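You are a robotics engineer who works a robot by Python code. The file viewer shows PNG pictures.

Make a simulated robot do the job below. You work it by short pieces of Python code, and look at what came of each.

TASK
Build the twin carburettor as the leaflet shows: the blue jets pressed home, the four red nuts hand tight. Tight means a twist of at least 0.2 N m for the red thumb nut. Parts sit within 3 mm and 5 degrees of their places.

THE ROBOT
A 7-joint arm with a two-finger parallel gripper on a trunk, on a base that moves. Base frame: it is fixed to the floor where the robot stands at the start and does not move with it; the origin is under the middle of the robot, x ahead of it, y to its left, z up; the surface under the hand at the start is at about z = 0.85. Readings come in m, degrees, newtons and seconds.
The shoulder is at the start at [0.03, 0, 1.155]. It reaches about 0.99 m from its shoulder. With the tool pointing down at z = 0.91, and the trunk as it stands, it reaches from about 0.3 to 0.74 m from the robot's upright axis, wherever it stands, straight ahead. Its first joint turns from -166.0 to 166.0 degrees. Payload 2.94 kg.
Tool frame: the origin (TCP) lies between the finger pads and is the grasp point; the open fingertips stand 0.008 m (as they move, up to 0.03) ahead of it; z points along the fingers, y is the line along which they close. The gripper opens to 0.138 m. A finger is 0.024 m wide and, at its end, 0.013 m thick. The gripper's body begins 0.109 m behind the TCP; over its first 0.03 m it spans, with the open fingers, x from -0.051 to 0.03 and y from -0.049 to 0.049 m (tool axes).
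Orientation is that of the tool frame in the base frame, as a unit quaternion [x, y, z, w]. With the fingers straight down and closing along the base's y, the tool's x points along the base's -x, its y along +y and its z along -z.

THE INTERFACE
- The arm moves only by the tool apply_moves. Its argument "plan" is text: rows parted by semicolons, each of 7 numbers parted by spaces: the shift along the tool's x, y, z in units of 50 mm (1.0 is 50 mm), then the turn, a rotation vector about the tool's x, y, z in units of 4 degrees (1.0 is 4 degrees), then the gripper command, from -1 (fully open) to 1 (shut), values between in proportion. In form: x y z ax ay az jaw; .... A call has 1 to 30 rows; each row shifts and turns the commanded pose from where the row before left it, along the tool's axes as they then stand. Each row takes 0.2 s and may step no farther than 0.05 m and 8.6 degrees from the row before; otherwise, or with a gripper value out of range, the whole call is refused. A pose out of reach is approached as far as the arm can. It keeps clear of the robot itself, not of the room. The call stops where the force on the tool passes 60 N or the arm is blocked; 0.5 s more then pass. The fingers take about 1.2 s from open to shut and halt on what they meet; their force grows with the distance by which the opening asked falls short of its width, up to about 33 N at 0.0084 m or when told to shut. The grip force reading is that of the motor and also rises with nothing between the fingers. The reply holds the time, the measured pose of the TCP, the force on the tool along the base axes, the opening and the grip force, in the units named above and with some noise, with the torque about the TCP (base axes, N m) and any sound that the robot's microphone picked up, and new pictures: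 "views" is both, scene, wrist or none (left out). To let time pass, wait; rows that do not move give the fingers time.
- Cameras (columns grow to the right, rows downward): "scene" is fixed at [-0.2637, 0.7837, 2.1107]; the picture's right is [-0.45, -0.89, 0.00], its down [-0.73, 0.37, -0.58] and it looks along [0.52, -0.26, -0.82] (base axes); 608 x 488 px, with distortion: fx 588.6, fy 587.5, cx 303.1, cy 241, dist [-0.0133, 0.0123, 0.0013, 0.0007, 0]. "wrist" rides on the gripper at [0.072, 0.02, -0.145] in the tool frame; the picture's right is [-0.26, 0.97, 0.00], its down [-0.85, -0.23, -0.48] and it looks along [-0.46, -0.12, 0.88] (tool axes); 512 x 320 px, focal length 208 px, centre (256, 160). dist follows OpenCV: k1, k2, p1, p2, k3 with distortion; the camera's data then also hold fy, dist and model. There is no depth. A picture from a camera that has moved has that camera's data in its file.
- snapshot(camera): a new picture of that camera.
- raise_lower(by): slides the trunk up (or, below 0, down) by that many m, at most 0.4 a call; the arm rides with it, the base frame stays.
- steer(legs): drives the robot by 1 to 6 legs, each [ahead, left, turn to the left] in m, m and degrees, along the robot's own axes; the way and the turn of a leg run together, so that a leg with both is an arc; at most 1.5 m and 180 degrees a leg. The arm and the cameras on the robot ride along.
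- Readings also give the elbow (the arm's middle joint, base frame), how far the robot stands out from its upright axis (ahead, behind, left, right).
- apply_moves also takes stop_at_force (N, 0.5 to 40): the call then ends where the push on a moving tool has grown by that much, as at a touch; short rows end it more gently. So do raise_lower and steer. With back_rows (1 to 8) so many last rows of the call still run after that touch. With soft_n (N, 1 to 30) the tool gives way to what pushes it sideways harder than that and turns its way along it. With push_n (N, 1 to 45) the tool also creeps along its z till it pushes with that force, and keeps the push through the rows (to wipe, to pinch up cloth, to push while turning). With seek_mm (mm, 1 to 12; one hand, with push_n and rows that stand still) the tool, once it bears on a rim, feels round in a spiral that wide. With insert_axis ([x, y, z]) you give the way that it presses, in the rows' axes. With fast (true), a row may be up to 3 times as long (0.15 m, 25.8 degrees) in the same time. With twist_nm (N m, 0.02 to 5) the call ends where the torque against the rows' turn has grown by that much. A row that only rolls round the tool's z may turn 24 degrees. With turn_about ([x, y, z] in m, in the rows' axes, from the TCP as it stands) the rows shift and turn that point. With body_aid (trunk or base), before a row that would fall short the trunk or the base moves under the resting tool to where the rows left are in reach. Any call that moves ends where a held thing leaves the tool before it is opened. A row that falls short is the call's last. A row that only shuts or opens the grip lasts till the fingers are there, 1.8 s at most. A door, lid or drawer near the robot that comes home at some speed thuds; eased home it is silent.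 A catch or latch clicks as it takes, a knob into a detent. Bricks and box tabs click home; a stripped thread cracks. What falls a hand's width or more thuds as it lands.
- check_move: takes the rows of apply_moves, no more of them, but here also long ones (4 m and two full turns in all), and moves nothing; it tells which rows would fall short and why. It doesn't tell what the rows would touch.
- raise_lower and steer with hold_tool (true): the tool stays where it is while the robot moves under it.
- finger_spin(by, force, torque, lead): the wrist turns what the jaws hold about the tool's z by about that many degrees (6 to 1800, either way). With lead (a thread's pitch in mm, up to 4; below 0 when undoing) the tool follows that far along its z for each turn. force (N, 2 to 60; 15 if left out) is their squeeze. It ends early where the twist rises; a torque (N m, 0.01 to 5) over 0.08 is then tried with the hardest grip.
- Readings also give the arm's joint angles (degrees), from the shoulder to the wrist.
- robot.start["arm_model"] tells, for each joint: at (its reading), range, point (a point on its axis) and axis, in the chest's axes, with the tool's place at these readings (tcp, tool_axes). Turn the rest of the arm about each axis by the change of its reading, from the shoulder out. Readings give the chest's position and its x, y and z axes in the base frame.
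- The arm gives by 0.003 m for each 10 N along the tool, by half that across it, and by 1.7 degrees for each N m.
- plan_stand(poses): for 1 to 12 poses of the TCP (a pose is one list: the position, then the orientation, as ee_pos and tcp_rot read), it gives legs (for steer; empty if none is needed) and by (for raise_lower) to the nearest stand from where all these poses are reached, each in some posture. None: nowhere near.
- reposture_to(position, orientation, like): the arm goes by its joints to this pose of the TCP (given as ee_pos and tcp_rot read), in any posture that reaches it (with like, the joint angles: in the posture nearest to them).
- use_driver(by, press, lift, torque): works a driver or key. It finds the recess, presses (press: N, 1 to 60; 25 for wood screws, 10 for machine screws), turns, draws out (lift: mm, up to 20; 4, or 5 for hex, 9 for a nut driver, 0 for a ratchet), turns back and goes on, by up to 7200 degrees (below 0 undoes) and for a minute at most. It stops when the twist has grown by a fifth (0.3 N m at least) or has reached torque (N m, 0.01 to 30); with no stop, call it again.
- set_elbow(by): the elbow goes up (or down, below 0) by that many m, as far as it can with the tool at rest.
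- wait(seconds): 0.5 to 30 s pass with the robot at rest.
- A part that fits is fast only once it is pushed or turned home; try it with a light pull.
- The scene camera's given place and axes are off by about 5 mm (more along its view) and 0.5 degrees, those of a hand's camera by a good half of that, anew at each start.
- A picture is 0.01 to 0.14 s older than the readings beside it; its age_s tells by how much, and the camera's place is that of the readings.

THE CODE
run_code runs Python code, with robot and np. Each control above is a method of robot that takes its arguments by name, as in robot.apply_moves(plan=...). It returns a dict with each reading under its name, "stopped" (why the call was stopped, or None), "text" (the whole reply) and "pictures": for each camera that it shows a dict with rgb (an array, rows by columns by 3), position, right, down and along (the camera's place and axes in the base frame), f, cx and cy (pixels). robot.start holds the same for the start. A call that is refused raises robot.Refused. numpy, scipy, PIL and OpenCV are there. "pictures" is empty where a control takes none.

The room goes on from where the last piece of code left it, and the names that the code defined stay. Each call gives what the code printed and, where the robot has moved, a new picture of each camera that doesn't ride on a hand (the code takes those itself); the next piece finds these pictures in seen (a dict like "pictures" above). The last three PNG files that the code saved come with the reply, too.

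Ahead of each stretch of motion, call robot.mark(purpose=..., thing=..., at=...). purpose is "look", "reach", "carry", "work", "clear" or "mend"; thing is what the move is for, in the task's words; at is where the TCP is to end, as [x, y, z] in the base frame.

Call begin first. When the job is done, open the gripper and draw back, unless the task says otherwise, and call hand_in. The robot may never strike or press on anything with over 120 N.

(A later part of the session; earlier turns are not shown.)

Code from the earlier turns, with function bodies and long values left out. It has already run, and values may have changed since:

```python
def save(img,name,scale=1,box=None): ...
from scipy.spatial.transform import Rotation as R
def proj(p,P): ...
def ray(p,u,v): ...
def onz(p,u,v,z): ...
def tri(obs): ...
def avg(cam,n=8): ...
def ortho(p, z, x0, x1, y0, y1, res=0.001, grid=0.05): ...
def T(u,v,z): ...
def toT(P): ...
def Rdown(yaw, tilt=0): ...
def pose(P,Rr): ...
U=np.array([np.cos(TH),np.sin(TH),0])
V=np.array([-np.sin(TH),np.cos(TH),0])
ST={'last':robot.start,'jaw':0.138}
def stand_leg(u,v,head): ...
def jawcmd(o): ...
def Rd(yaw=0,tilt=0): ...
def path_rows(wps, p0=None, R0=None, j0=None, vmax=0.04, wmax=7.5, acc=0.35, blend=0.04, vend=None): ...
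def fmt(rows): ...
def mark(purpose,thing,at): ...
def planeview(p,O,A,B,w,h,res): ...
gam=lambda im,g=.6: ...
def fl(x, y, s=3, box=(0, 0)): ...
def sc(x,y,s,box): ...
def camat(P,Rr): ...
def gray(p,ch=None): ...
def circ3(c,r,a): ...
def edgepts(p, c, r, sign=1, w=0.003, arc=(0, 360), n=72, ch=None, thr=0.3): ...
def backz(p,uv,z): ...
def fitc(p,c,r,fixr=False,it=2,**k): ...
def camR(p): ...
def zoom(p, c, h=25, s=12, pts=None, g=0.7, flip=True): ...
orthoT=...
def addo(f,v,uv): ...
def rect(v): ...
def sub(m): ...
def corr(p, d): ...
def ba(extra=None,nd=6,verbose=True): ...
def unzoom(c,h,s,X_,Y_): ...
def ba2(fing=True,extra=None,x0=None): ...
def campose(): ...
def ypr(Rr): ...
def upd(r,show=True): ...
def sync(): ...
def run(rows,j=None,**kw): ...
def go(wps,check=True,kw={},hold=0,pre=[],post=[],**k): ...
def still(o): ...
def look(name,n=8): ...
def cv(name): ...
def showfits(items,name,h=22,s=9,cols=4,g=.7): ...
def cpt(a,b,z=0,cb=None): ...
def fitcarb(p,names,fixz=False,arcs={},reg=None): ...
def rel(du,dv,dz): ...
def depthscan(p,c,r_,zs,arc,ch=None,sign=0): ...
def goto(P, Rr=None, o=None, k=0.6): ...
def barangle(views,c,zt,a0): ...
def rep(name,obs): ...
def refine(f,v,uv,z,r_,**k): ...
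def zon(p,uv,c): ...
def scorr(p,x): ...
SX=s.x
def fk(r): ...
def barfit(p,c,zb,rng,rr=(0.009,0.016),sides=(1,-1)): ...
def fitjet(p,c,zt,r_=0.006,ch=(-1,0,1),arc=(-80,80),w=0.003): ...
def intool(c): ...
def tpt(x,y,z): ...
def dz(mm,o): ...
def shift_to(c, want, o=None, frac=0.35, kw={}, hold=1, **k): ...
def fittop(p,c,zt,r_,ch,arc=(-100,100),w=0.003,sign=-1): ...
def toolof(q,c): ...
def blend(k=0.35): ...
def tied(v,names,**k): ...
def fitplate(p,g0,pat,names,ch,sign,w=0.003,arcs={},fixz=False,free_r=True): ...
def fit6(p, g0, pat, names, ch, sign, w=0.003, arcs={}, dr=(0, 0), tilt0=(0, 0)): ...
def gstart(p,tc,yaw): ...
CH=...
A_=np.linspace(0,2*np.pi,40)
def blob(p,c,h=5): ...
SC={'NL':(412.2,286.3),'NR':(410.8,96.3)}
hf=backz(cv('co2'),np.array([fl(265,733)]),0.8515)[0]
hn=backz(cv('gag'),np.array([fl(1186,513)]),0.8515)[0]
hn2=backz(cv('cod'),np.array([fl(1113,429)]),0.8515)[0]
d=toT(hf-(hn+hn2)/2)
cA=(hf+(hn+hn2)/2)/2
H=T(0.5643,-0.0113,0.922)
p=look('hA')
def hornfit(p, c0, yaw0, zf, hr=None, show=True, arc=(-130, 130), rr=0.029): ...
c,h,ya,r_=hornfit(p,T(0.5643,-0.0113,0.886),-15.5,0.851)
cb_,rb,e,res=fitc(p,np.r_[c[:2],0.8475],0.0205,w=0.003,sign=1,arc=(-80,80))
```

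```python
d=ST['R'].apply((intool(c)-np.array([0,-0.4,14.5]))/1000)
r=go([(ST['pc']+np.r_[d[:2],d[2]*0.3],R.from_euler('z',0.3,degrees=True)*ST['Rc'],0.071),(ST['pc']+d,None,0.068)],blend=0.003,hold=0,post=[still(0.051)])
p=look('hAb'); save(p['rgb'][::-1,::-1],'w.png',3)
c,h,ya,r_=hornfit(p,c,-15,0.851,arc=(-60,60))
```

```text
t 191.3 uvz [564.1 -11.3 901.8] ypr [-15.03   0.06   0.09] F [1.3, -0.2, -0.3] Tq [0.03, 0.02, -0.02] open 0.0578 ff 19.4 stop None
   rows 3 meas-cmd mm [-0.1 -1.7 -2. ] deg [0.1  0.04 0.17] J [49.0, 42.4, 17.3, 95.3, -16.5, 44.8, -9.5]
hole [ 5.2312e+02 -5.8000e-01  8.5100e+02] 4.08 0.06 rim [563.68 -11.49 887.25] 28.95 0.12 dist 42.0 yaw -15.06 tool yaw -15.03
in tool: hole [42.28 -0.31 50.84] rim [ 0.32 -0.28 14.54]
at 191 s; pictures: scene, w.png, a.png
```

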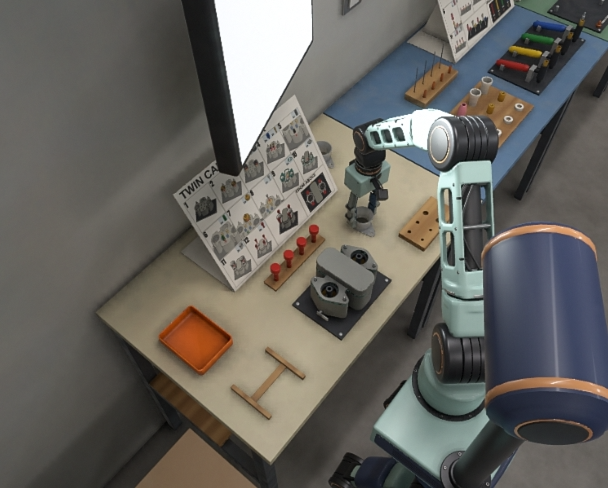

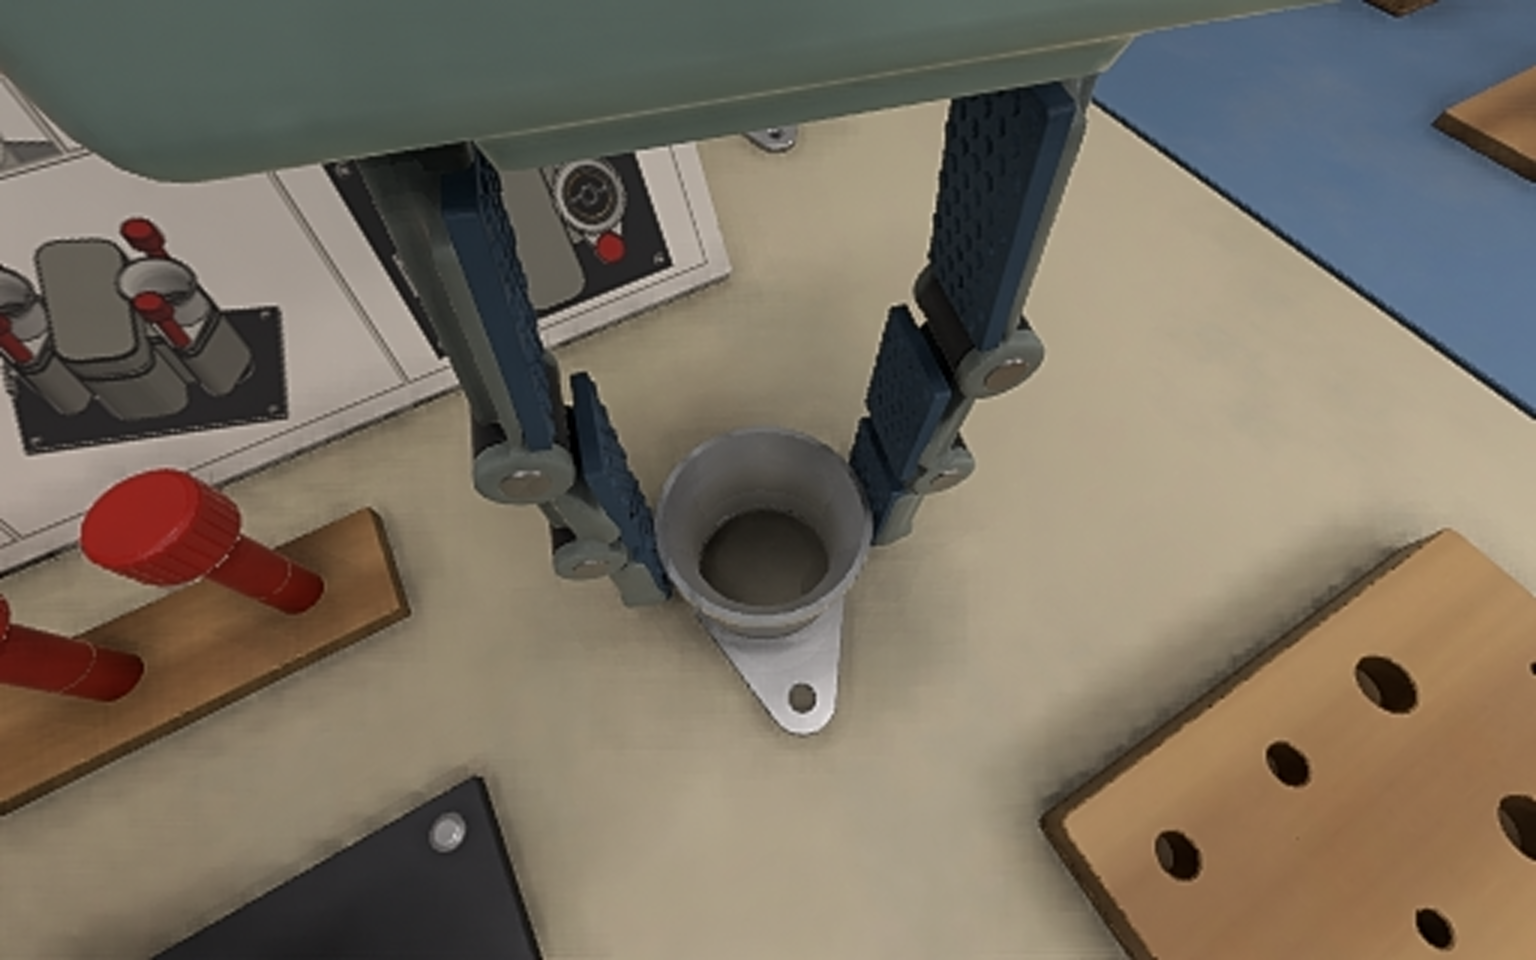

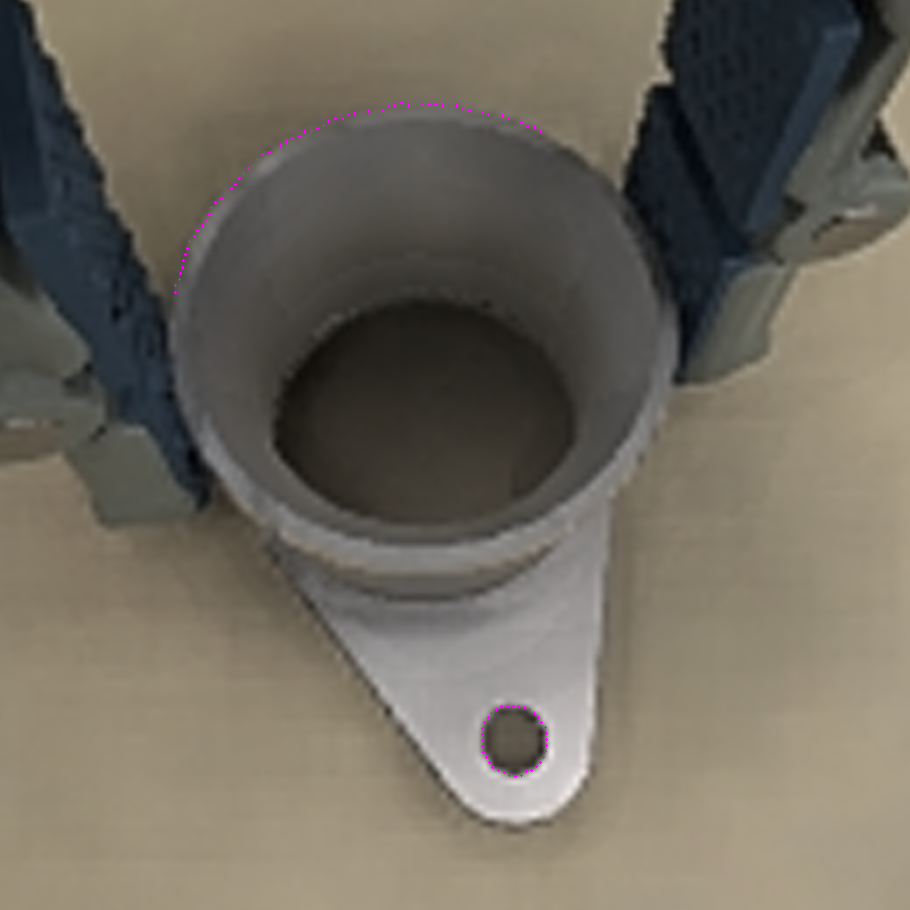

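```python
HIN={'hole':toolof(p,h),'rim':toolof(p,c)}
H=cpt(0.0003,0.0585,0); H[2]=0.965+0.0543
mark('carry','air horn',np.r_[H[:2],0.9385+0.0543])
r=go([(T(0.562,-0.008,0.965),None,None),(T(0.520,0.075,1.032),Rd(-6),None),(np.r_[H[:2],1.034],Rd(-0.37),None),(H,)],blend=0.025,hold=3)
p=look('hAc'); save(p['rgb'][::-1,::-1],'w.png',3)
```

```text
t 194.2 uvz [ 476.4  246.2 1017.2] ypr [-0.47  0.25 -0.01] F [-0.16, -0.01, -0.96] Tq [-0.01, -0.01, 0.0] open 0.0578 ff 19.2 stop None
   rows 14 meas-cmd mm [-0.6 -3.3 -2.1] deg [-0.    0.25 -0.1 ] J [39.3, 6.3, 31.3, 129.2, -4.7, 45.6, -4.7]
at 194 s; pictures: scene, w.png
```

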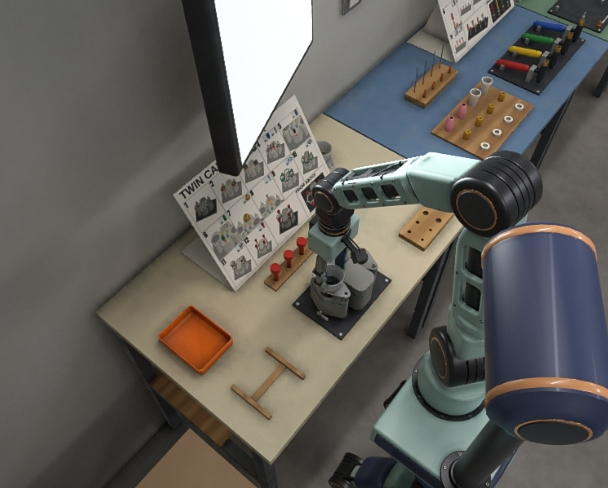

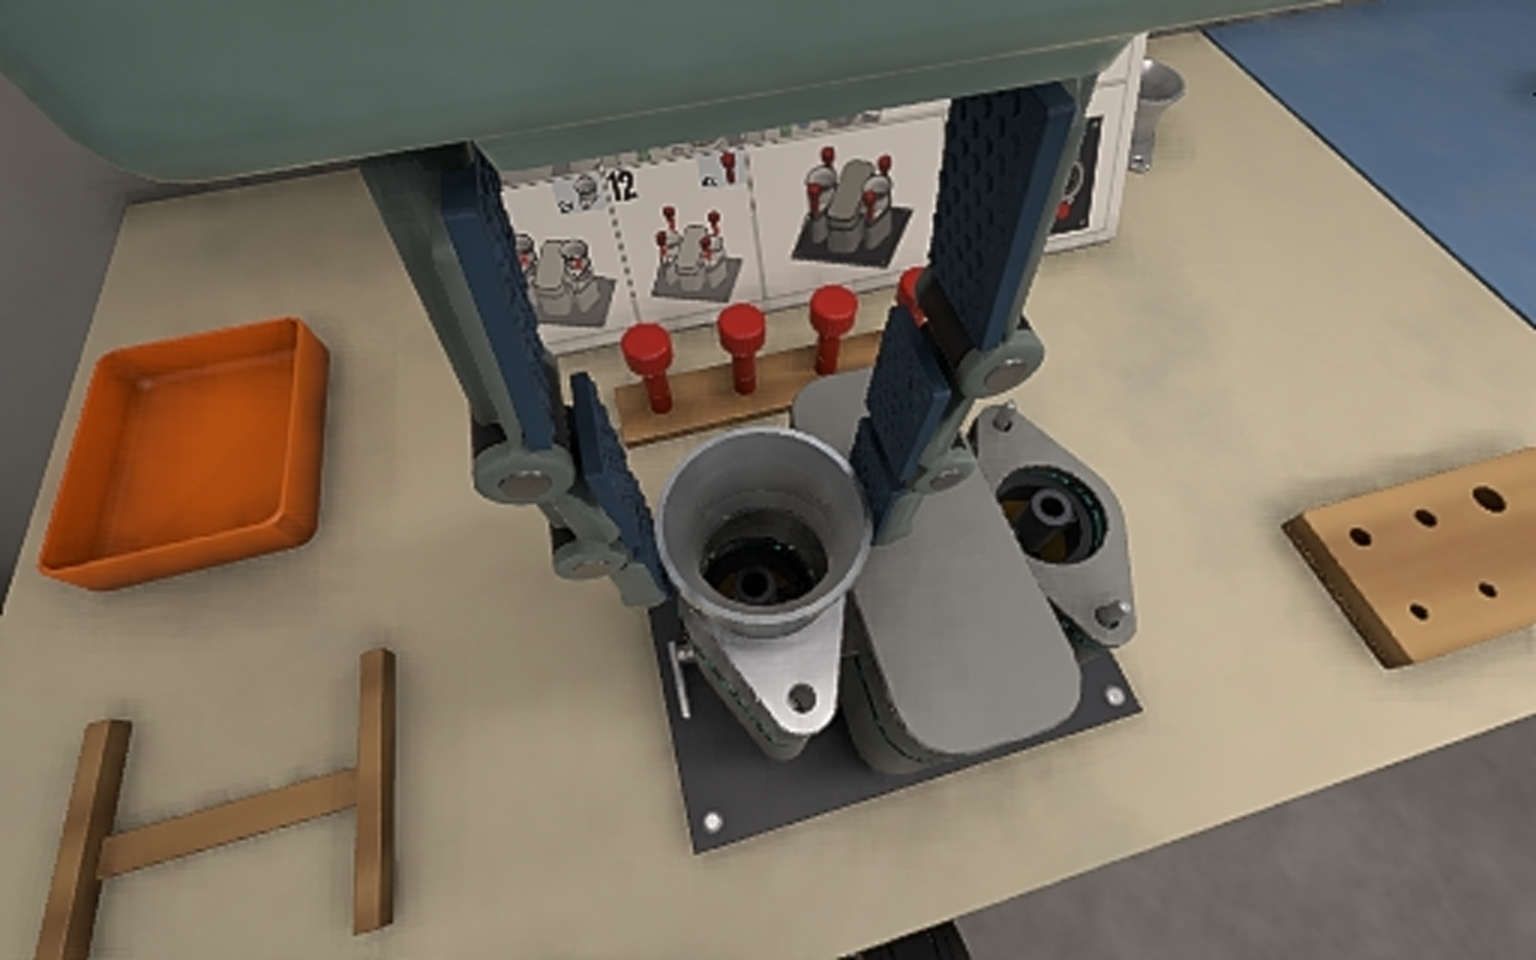

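```python
def refs(p,screws=('NL','NR'),tubes=('bL','bR'),studs=('NL','NR','FL','FR'),show=True):
    out={}
    for k in screws:
        a,b=SC[k]; c0=T(a/1000,b/1000,0.854); c,r_,e,res=fitc(p,c0,0.0035,w=0.003,sign=-1,it=3); out['s'+k]=toT(c-c0)[:2]*1000; print('screw',k,out['s'+k].round(2),round(r_,4),round(res,2))
    for k in tubes:
        st=cpt(*CH[k][:2],0.012); c,r_,e,res=fitc(p,st,0.0045,w=0.002,sign=1); out[k]=toT(c-st)[:2]*1000; print('tube',k,out[k].round(2),round(r_,4),round(res,2))
    ims=[]
    for k in studs:
        st=cpt(*CH[k][:2],0.021); ims.append(zoom(p,proj(p,st),h=16,s=12,pts=np.vstack([proj(p,circ3(st,0.0018,A_[::3])),proj(p,circ3(st-[0,0,0.0135],0.003,A_[::3]))]),g=1))
    if ims and show: save(np.hstack(ims),'b.png',1)
    return out
o=refs(p,studs=('NL','NR','FR'))
c,h,ya,r_=hornfit(p,tpt(*HIN['rim']),-0.4,tpt(*HIN['hole'])[2],hr=0.0363,arc=(-60,60))
print('target hole',toT(cpt(-0.042,0.058))*1000,'centre',toT(cpt(0,0.058))*1000)
o2=refs(cv('cod'),studs=(),tubes=())
```

```text
screw NL [-0.14  0.48] 0.0028 0.13
screw NR [-0.34 -0.24] 0.0037 0.18
tube bL [ 1.31 -0.23] 0.0047 0.07
tube bR [0.89 0.27] 0.0043 0.08
hole [433.86 246.35 966.53] 4.06 0.08 rim [ 476.31  245.96 1002.83] 28.55 0.12 dist 42.46 yaw -0.53 tool yaw -0.47
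in tool: hole [42.32 -0.24 50.84] rim [ 0.03 -0.28 14.35]
target hole [434.6754208  249.27001292 931.3       ] centre [476.67454505 248.99879064 931.3       ]
screw NL [-0.62  1.42] 0.0035 0.21
screw NR [-0.26  1.15] 0.0036 0.21
at 194 s; pictures: b.png, a.png
```

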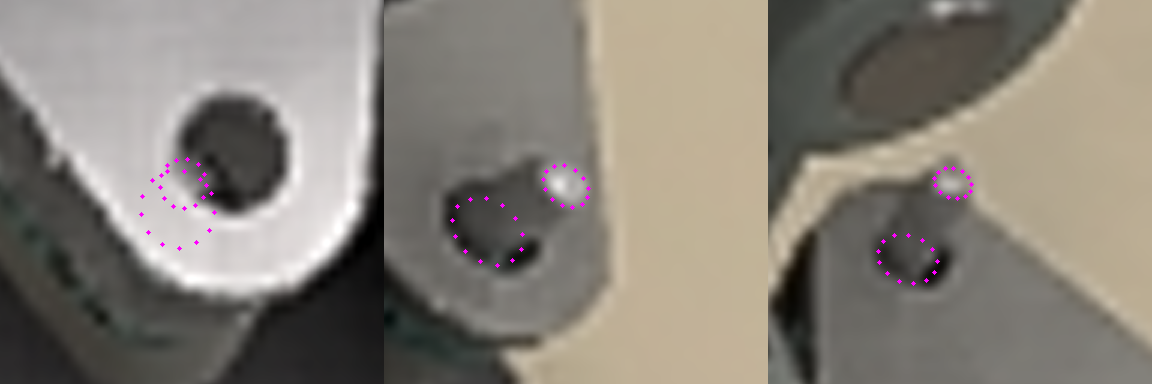

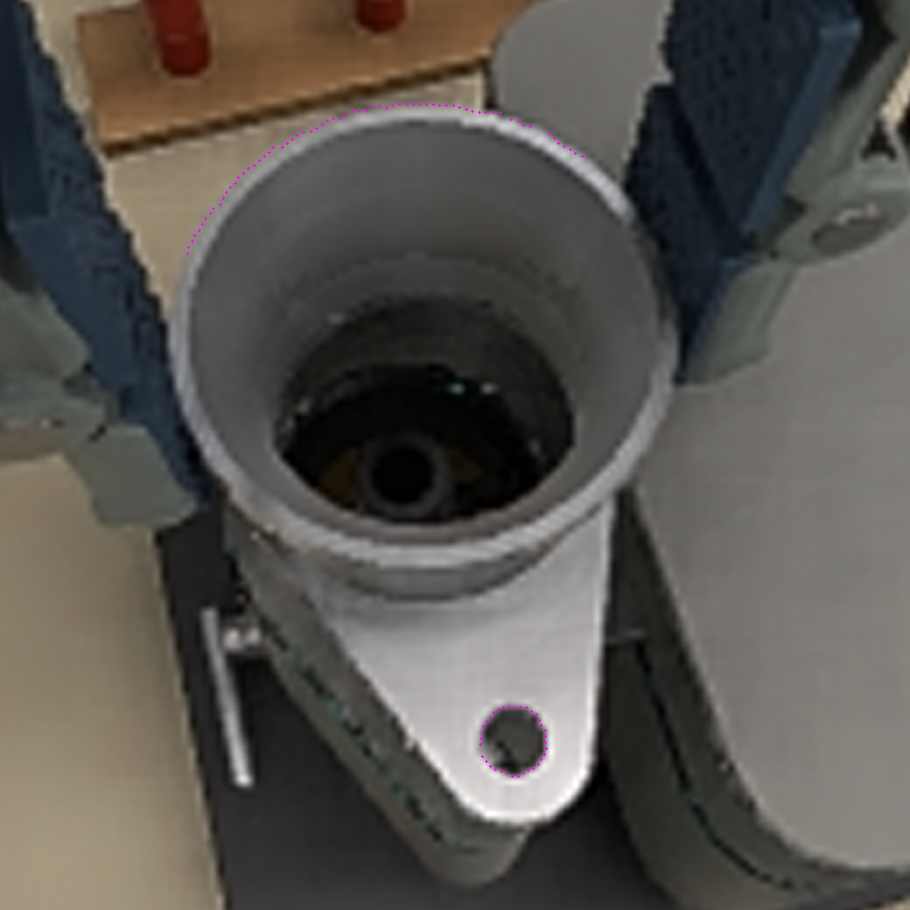

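```python
Rn=R.from_euler('z',0.1,degrees=True)*ST['Rc']
r=go([(rel(0.8,2.9,-1.0),Rn,None),(rel(0.8,2.9,-25),None,None)],blend=0.0005,vmax=0.008,acc=0.5,hold=2,kw=dict(stop_at_force=5))
p=look('hAd'); save(p['rgb'][::-1,::-1],'w.png',3)
c,h,ya,r_=hornfit(p,tpt(*HIN['rim']),-0.4,tpt(*HIN['hole'])[2],hr=0.0363,arc=(-60,60))
```

```text
t 196.2 uvz [476.4 249.6 994.9] ypr [-0.04  0.16 -0.03] F [0.6, -0.6, 0.2] Tq [0.03, -0.01, 0.0] open 0.0578 ff 19.6 stop stopped in row 6: the force on the tool changed by as much as was asked; the commanded pose now lies on the row's line, as far along as the tool got
   > stopped in row 6: the force on the tool changed by as much as was asked; the commanded pose now lies on the row's line, as far along as the tool got
   rows 7 meas-cmd mm [-1.4 -2.7  0.6] deg [-0.03  0.16  0.23] J [37.8, 9.4, 30.8, 130.7, -7.3, 41.5, -2.2]
hole [434.32 249.45 944.19] 4.18 0.12 rim [475.58 249.19 980.49] 29.23 0.09 dist 41.26 yaw -0.35 tool yaw -0.04
in tool: hole [41.91 -0.21 50.83] rim [ 0.75 -0.45 14.42]
at 196 s; pictures: scene, w.png, a.png
```

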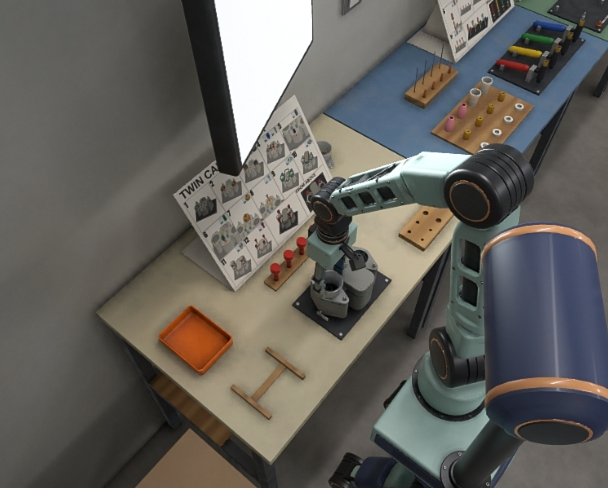

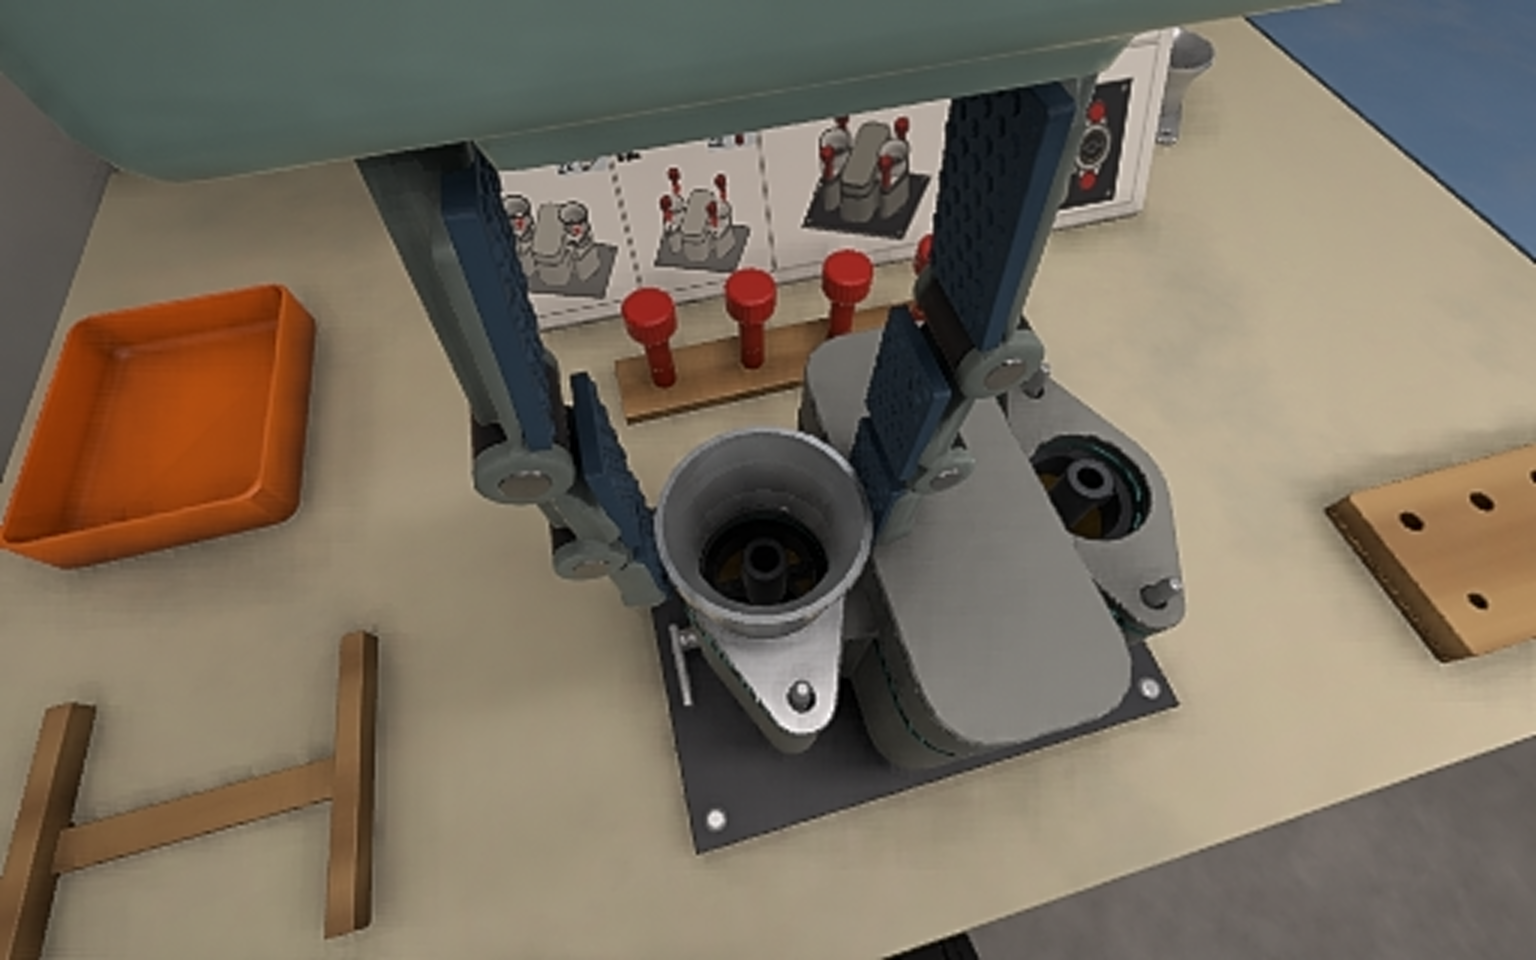

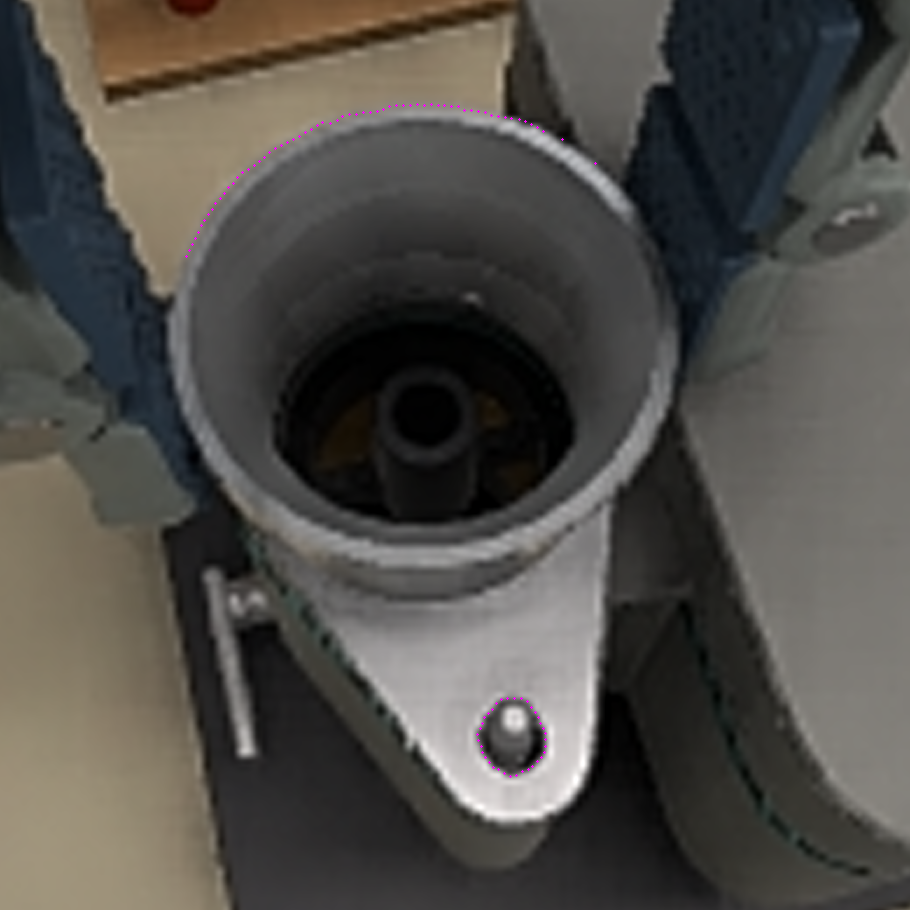

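```python
sc=scorr(avg('scene'),SX) if 'SX' in globals() else None
for px in [(240,174),(312,42),(222,170)]:
    print(px,[(toT(backz(sc,np.array([px],float),z)[0])*1000).round(0).tolist() for z in (1.2,1.3,1.4,1.5,1.6)])
print('leaf corner',toT(backz(cv('co2'),np.array([fl(402,485)]),0.848)[0])*1000, toT(backz(cv('hA'),np.array([fl(729,308)]),0.848)[0])*1000)
print('leaf top corner', toT(backz(sc,np.array([[295,96]],float),1.105)[0])*1000)
for nm,px in [('co2',(556,308)),('cob',(541,249)),('hA',(771,167))]:
    print(nm,toT(backz(cv(nm),np.array([fl(*px)]),0.851)[0])*1000)
q=cv('co2'); save(orthoT(q,0.851,0.72,0.88,-0.22,-0.06,res=0.0003,grid=0.01),'a.png',1)
q=cv('ringB'); save(orthoT(q,0.851,0.72,0.88,-0.22,-0.06,res=0.0003,grid=0.01),'b.png',1)
save(orthoT(sc,0.851,0.72,0.88,-0.22,-0.06,res=0.0003,grid=0.01),'c.png',1)
print(stand_leg(0.11,-0.02,24.5))
```

```text
(240, 174) [[699.0, 272.0, 1200.0], [632.0, 333.0, 1300.0], [565.0, 394.0, 1400.0], [497.0, 455.0, 1500.0], [430.0, 517.0, 1600.0]]
(312, 42) [[853.0, -165.0, 1200.0], [769.0, -56.0, 1300.0], [685.0, 54.0, 1400.0], [600.0, 164.0, 1500.0], [516.0, 273.0, 1600.0]]
(222, 170) [[735.0, 286.0, 1200.0], [664.0, 346.0, 1300.0], [593.0, 406.0, 1400.0], [522.0, 465.0, 1500.0], [450.0, 525.0, 1600.0]]
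leaf corner [684.27602196 -61.9222634  848.        ] [683.00875712 -65.43440602 848.        ]
leaf top corner [ 830.70553836  -68.61539182 1105.        ]
co2 [ 754.39713845 -128.7074124   851.        ]
cob [ 754.61213532 -127.45824328  851.        ]
hA [ 754.14792469 -129.8620171   851.        ]
[0.0006352028079118081, -0.3295412479911016, 0.3999999999999986]
at 196 s; pictures: a.png, b.png, c.png
```

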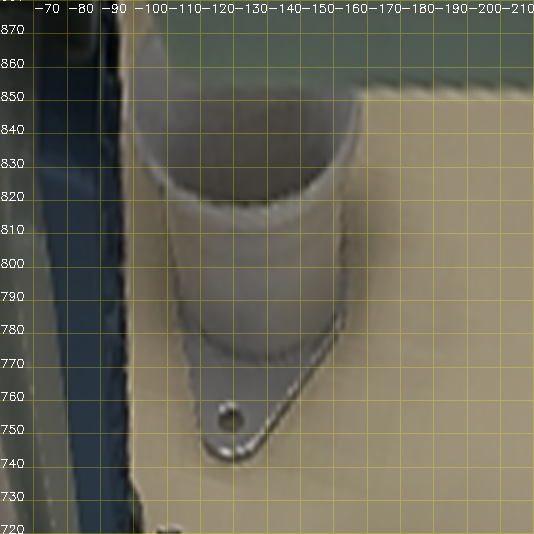

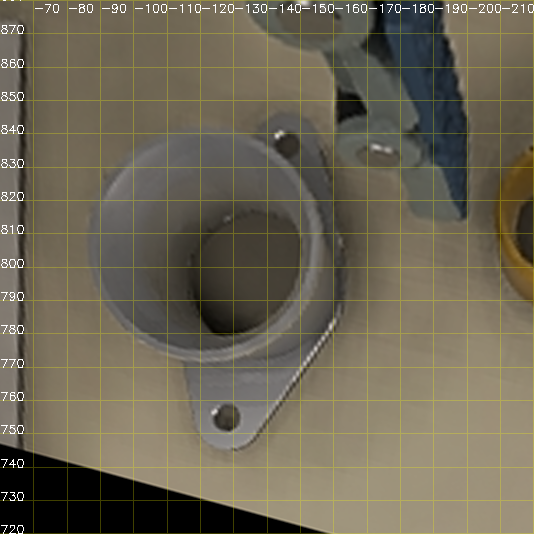

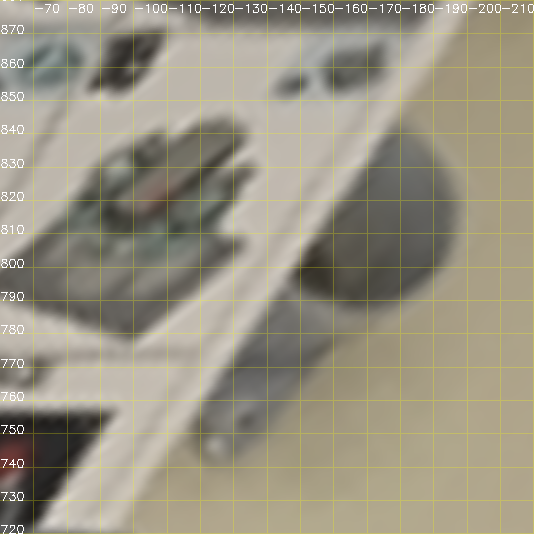

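```python
mark('clear','air horn',ST['p']+[0,0,0.03])
r=go([(rel(0,0,28),None,0.071)],pre=[still(0.069)],j0=0.069)
p=look('hAe'); save(p['rgb'][::-1,::-1],'w.png',3)
mark('reach','air horn',T(0.7956,-0.137,0.902))
r=robot.steer(legs=[stand_leg(0.11,-0.02,24.1)]); upd(r); sync(); print(r['robot x, y, heading'])
```

```text
t 197.8 uvz [ 476.   248.4 1023.3] ypr [-0.12 -0.01 -0.05] F [0.6, -0.9, 0.9] Tq [-0.03, -0.01, -0.01] open 0.0701 ff 0.0 stop None
   rows 4 meas-cmd mm [-0.3 -1.3  0.4] deg [-0.02 -0.17 -0.08] J [38.7, 5.5, 31.1, 129.1, -3.9, 46.3, -5.2]
t 201.1 uvz [ 477.4  -76.9 1022.2] ypr [ 0.18 -0.05  0.07] F [0.4, 0.3, -0.1] Tq [0.01, -0.01, -0.01] open 0.0701 ff 0.0 stop None
[0.1132, 0.0252, 24.6]
at 201 s; pictures: scene, w.png
```

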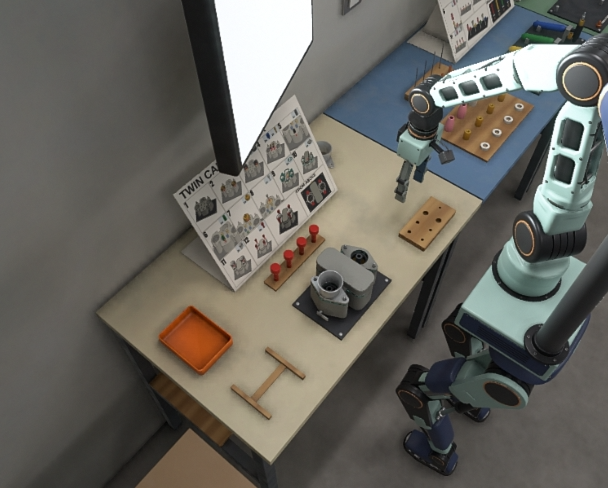

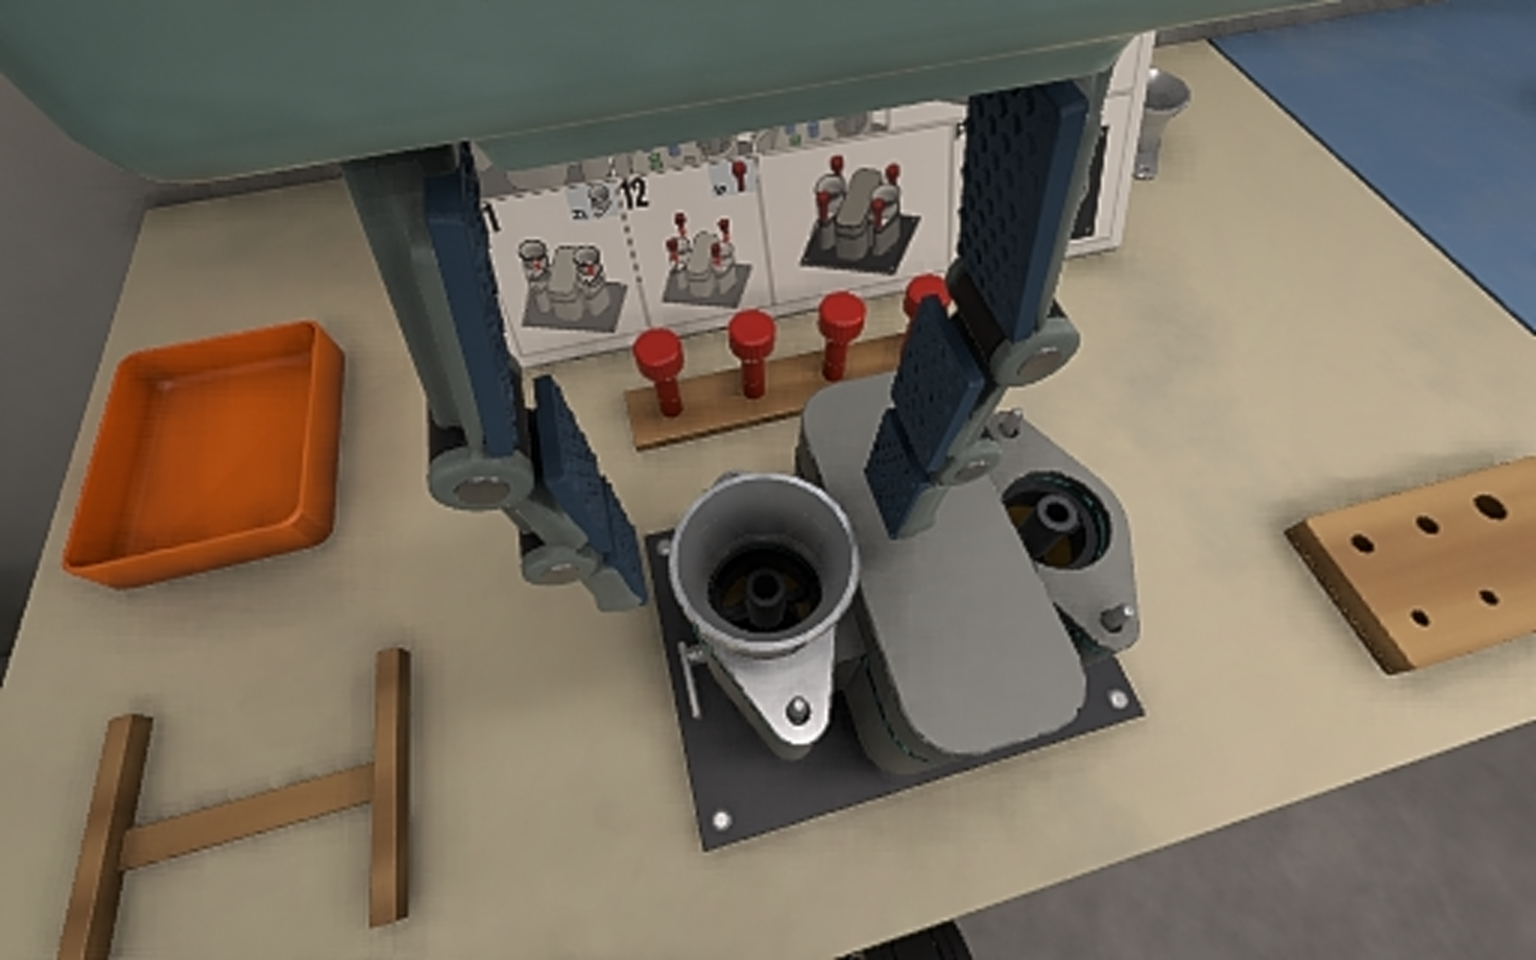

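```python
p=look('st3'); save(p['rgb'][::-1,::-1],'w.png',3)
sc=scorr(avg('scene'),SX)
pts=[]
for z in (-109,-139,-169,-200):
    for x,y in [(-51,-49),(-51,49),(30,49),(30,-49)]: pts.append(tpt(x,y,z))
pts+= [tpt(0,35,25),tpt(0,-35,25),tpt(72,20,-145),tpt(0,0,-250),tpt(0,0,-300)]
save(zoom(sc,proj(sc,tpt(0,0,-130)),h=75,s=7,pts=proj(sc,np.array(pts)),flip=False,g=0.8),'a.png',1)
```

```text
at 201 s; pictures: w.png, a.png
```

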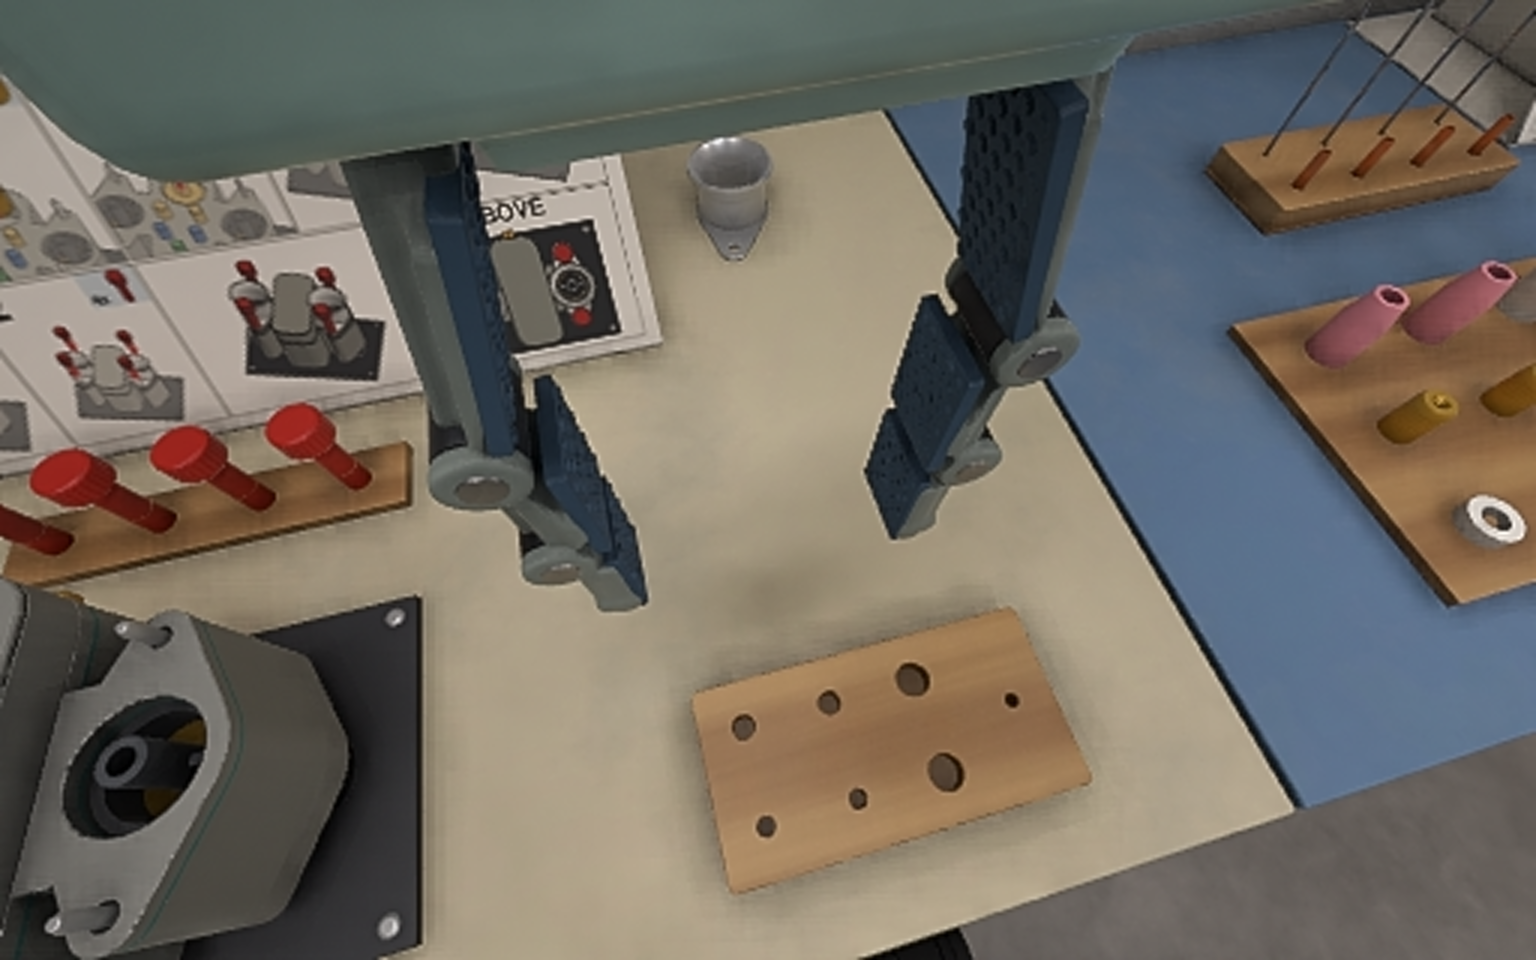

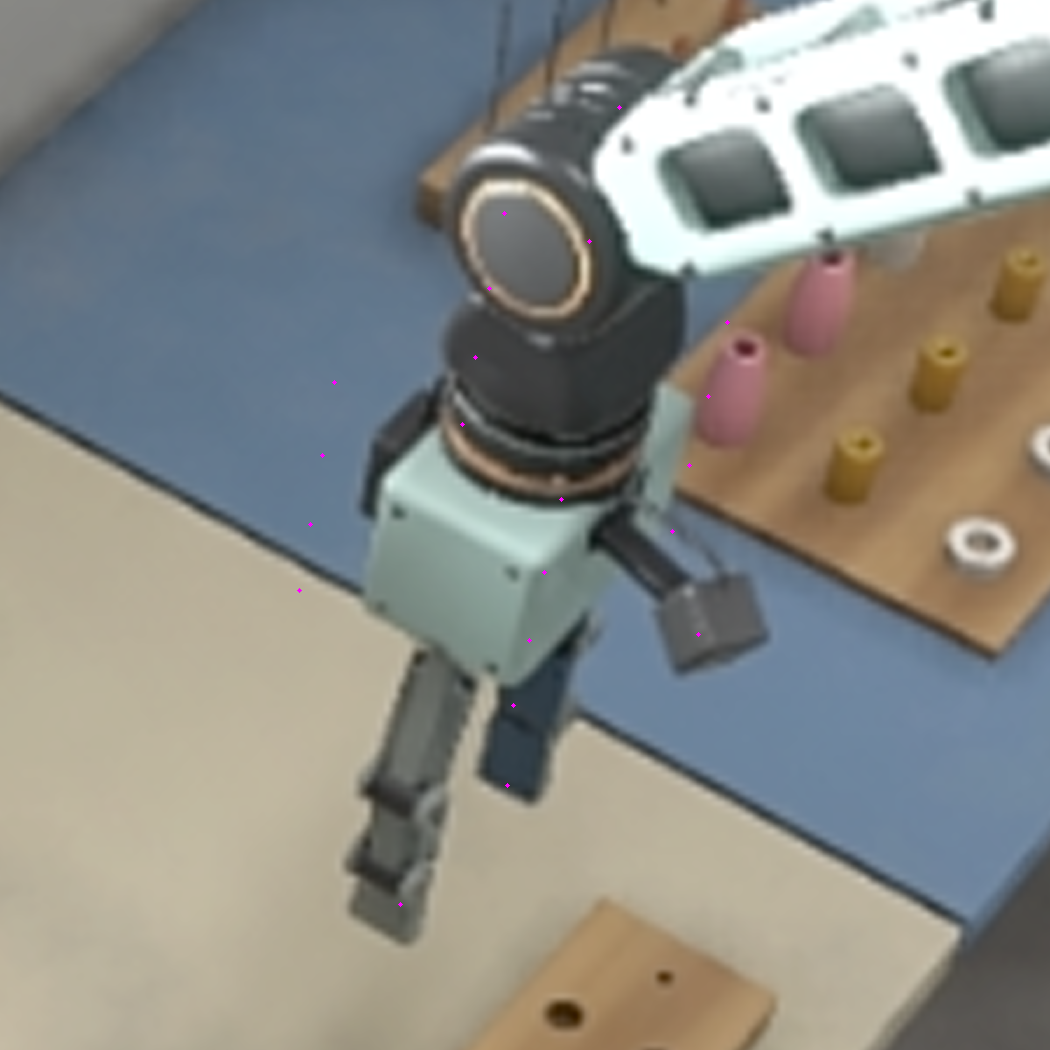

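```python
H=T(0.7956,-0.142,0.921)
r=go([(T(0.680,-0.160,0.985),Rd(-9),0.072),(T(0.7956,-0.148,0.945),Rd(-12.4),None),(H,)],blend=0.03,hold=2)
p=look('hB'); save(p['rgb'][::-1,::-1],'w.png',3)
c,h,ya,r_=hornfit(p,T(0.7956,-0.137,0.886),-12.4,0.851)
```

```text
t 203.9 uvz [ 796.4 -142.4  921.3] ypr [-12.41  -0.02   0.19] F [0.41, 0.51, -0.36] Tq [0.0, 0.0, -0.02] open 0.0712 ff 0.1 stop None
   rows 13 meas-cmd mm [ 0.8 -0.4  0.3] deg [ 0.18 -0.06 -0.01] J [18.7, 62.1, 19.6, 52.5, -18.5, 67.9, 10.2]
hole [ 753.97 -129.1   851.  ] 4.03 0.05 rim [ 795.03 -137.93  887.15] 29.1 0.22 dist 42.0 yaw -12.15 tool yaw -12.41
in tool: hole [44.36  3.62 70.26] rim [ 2.35  3.93 34.12]
at 204 s; pictures: scene, w.png, a.png
```

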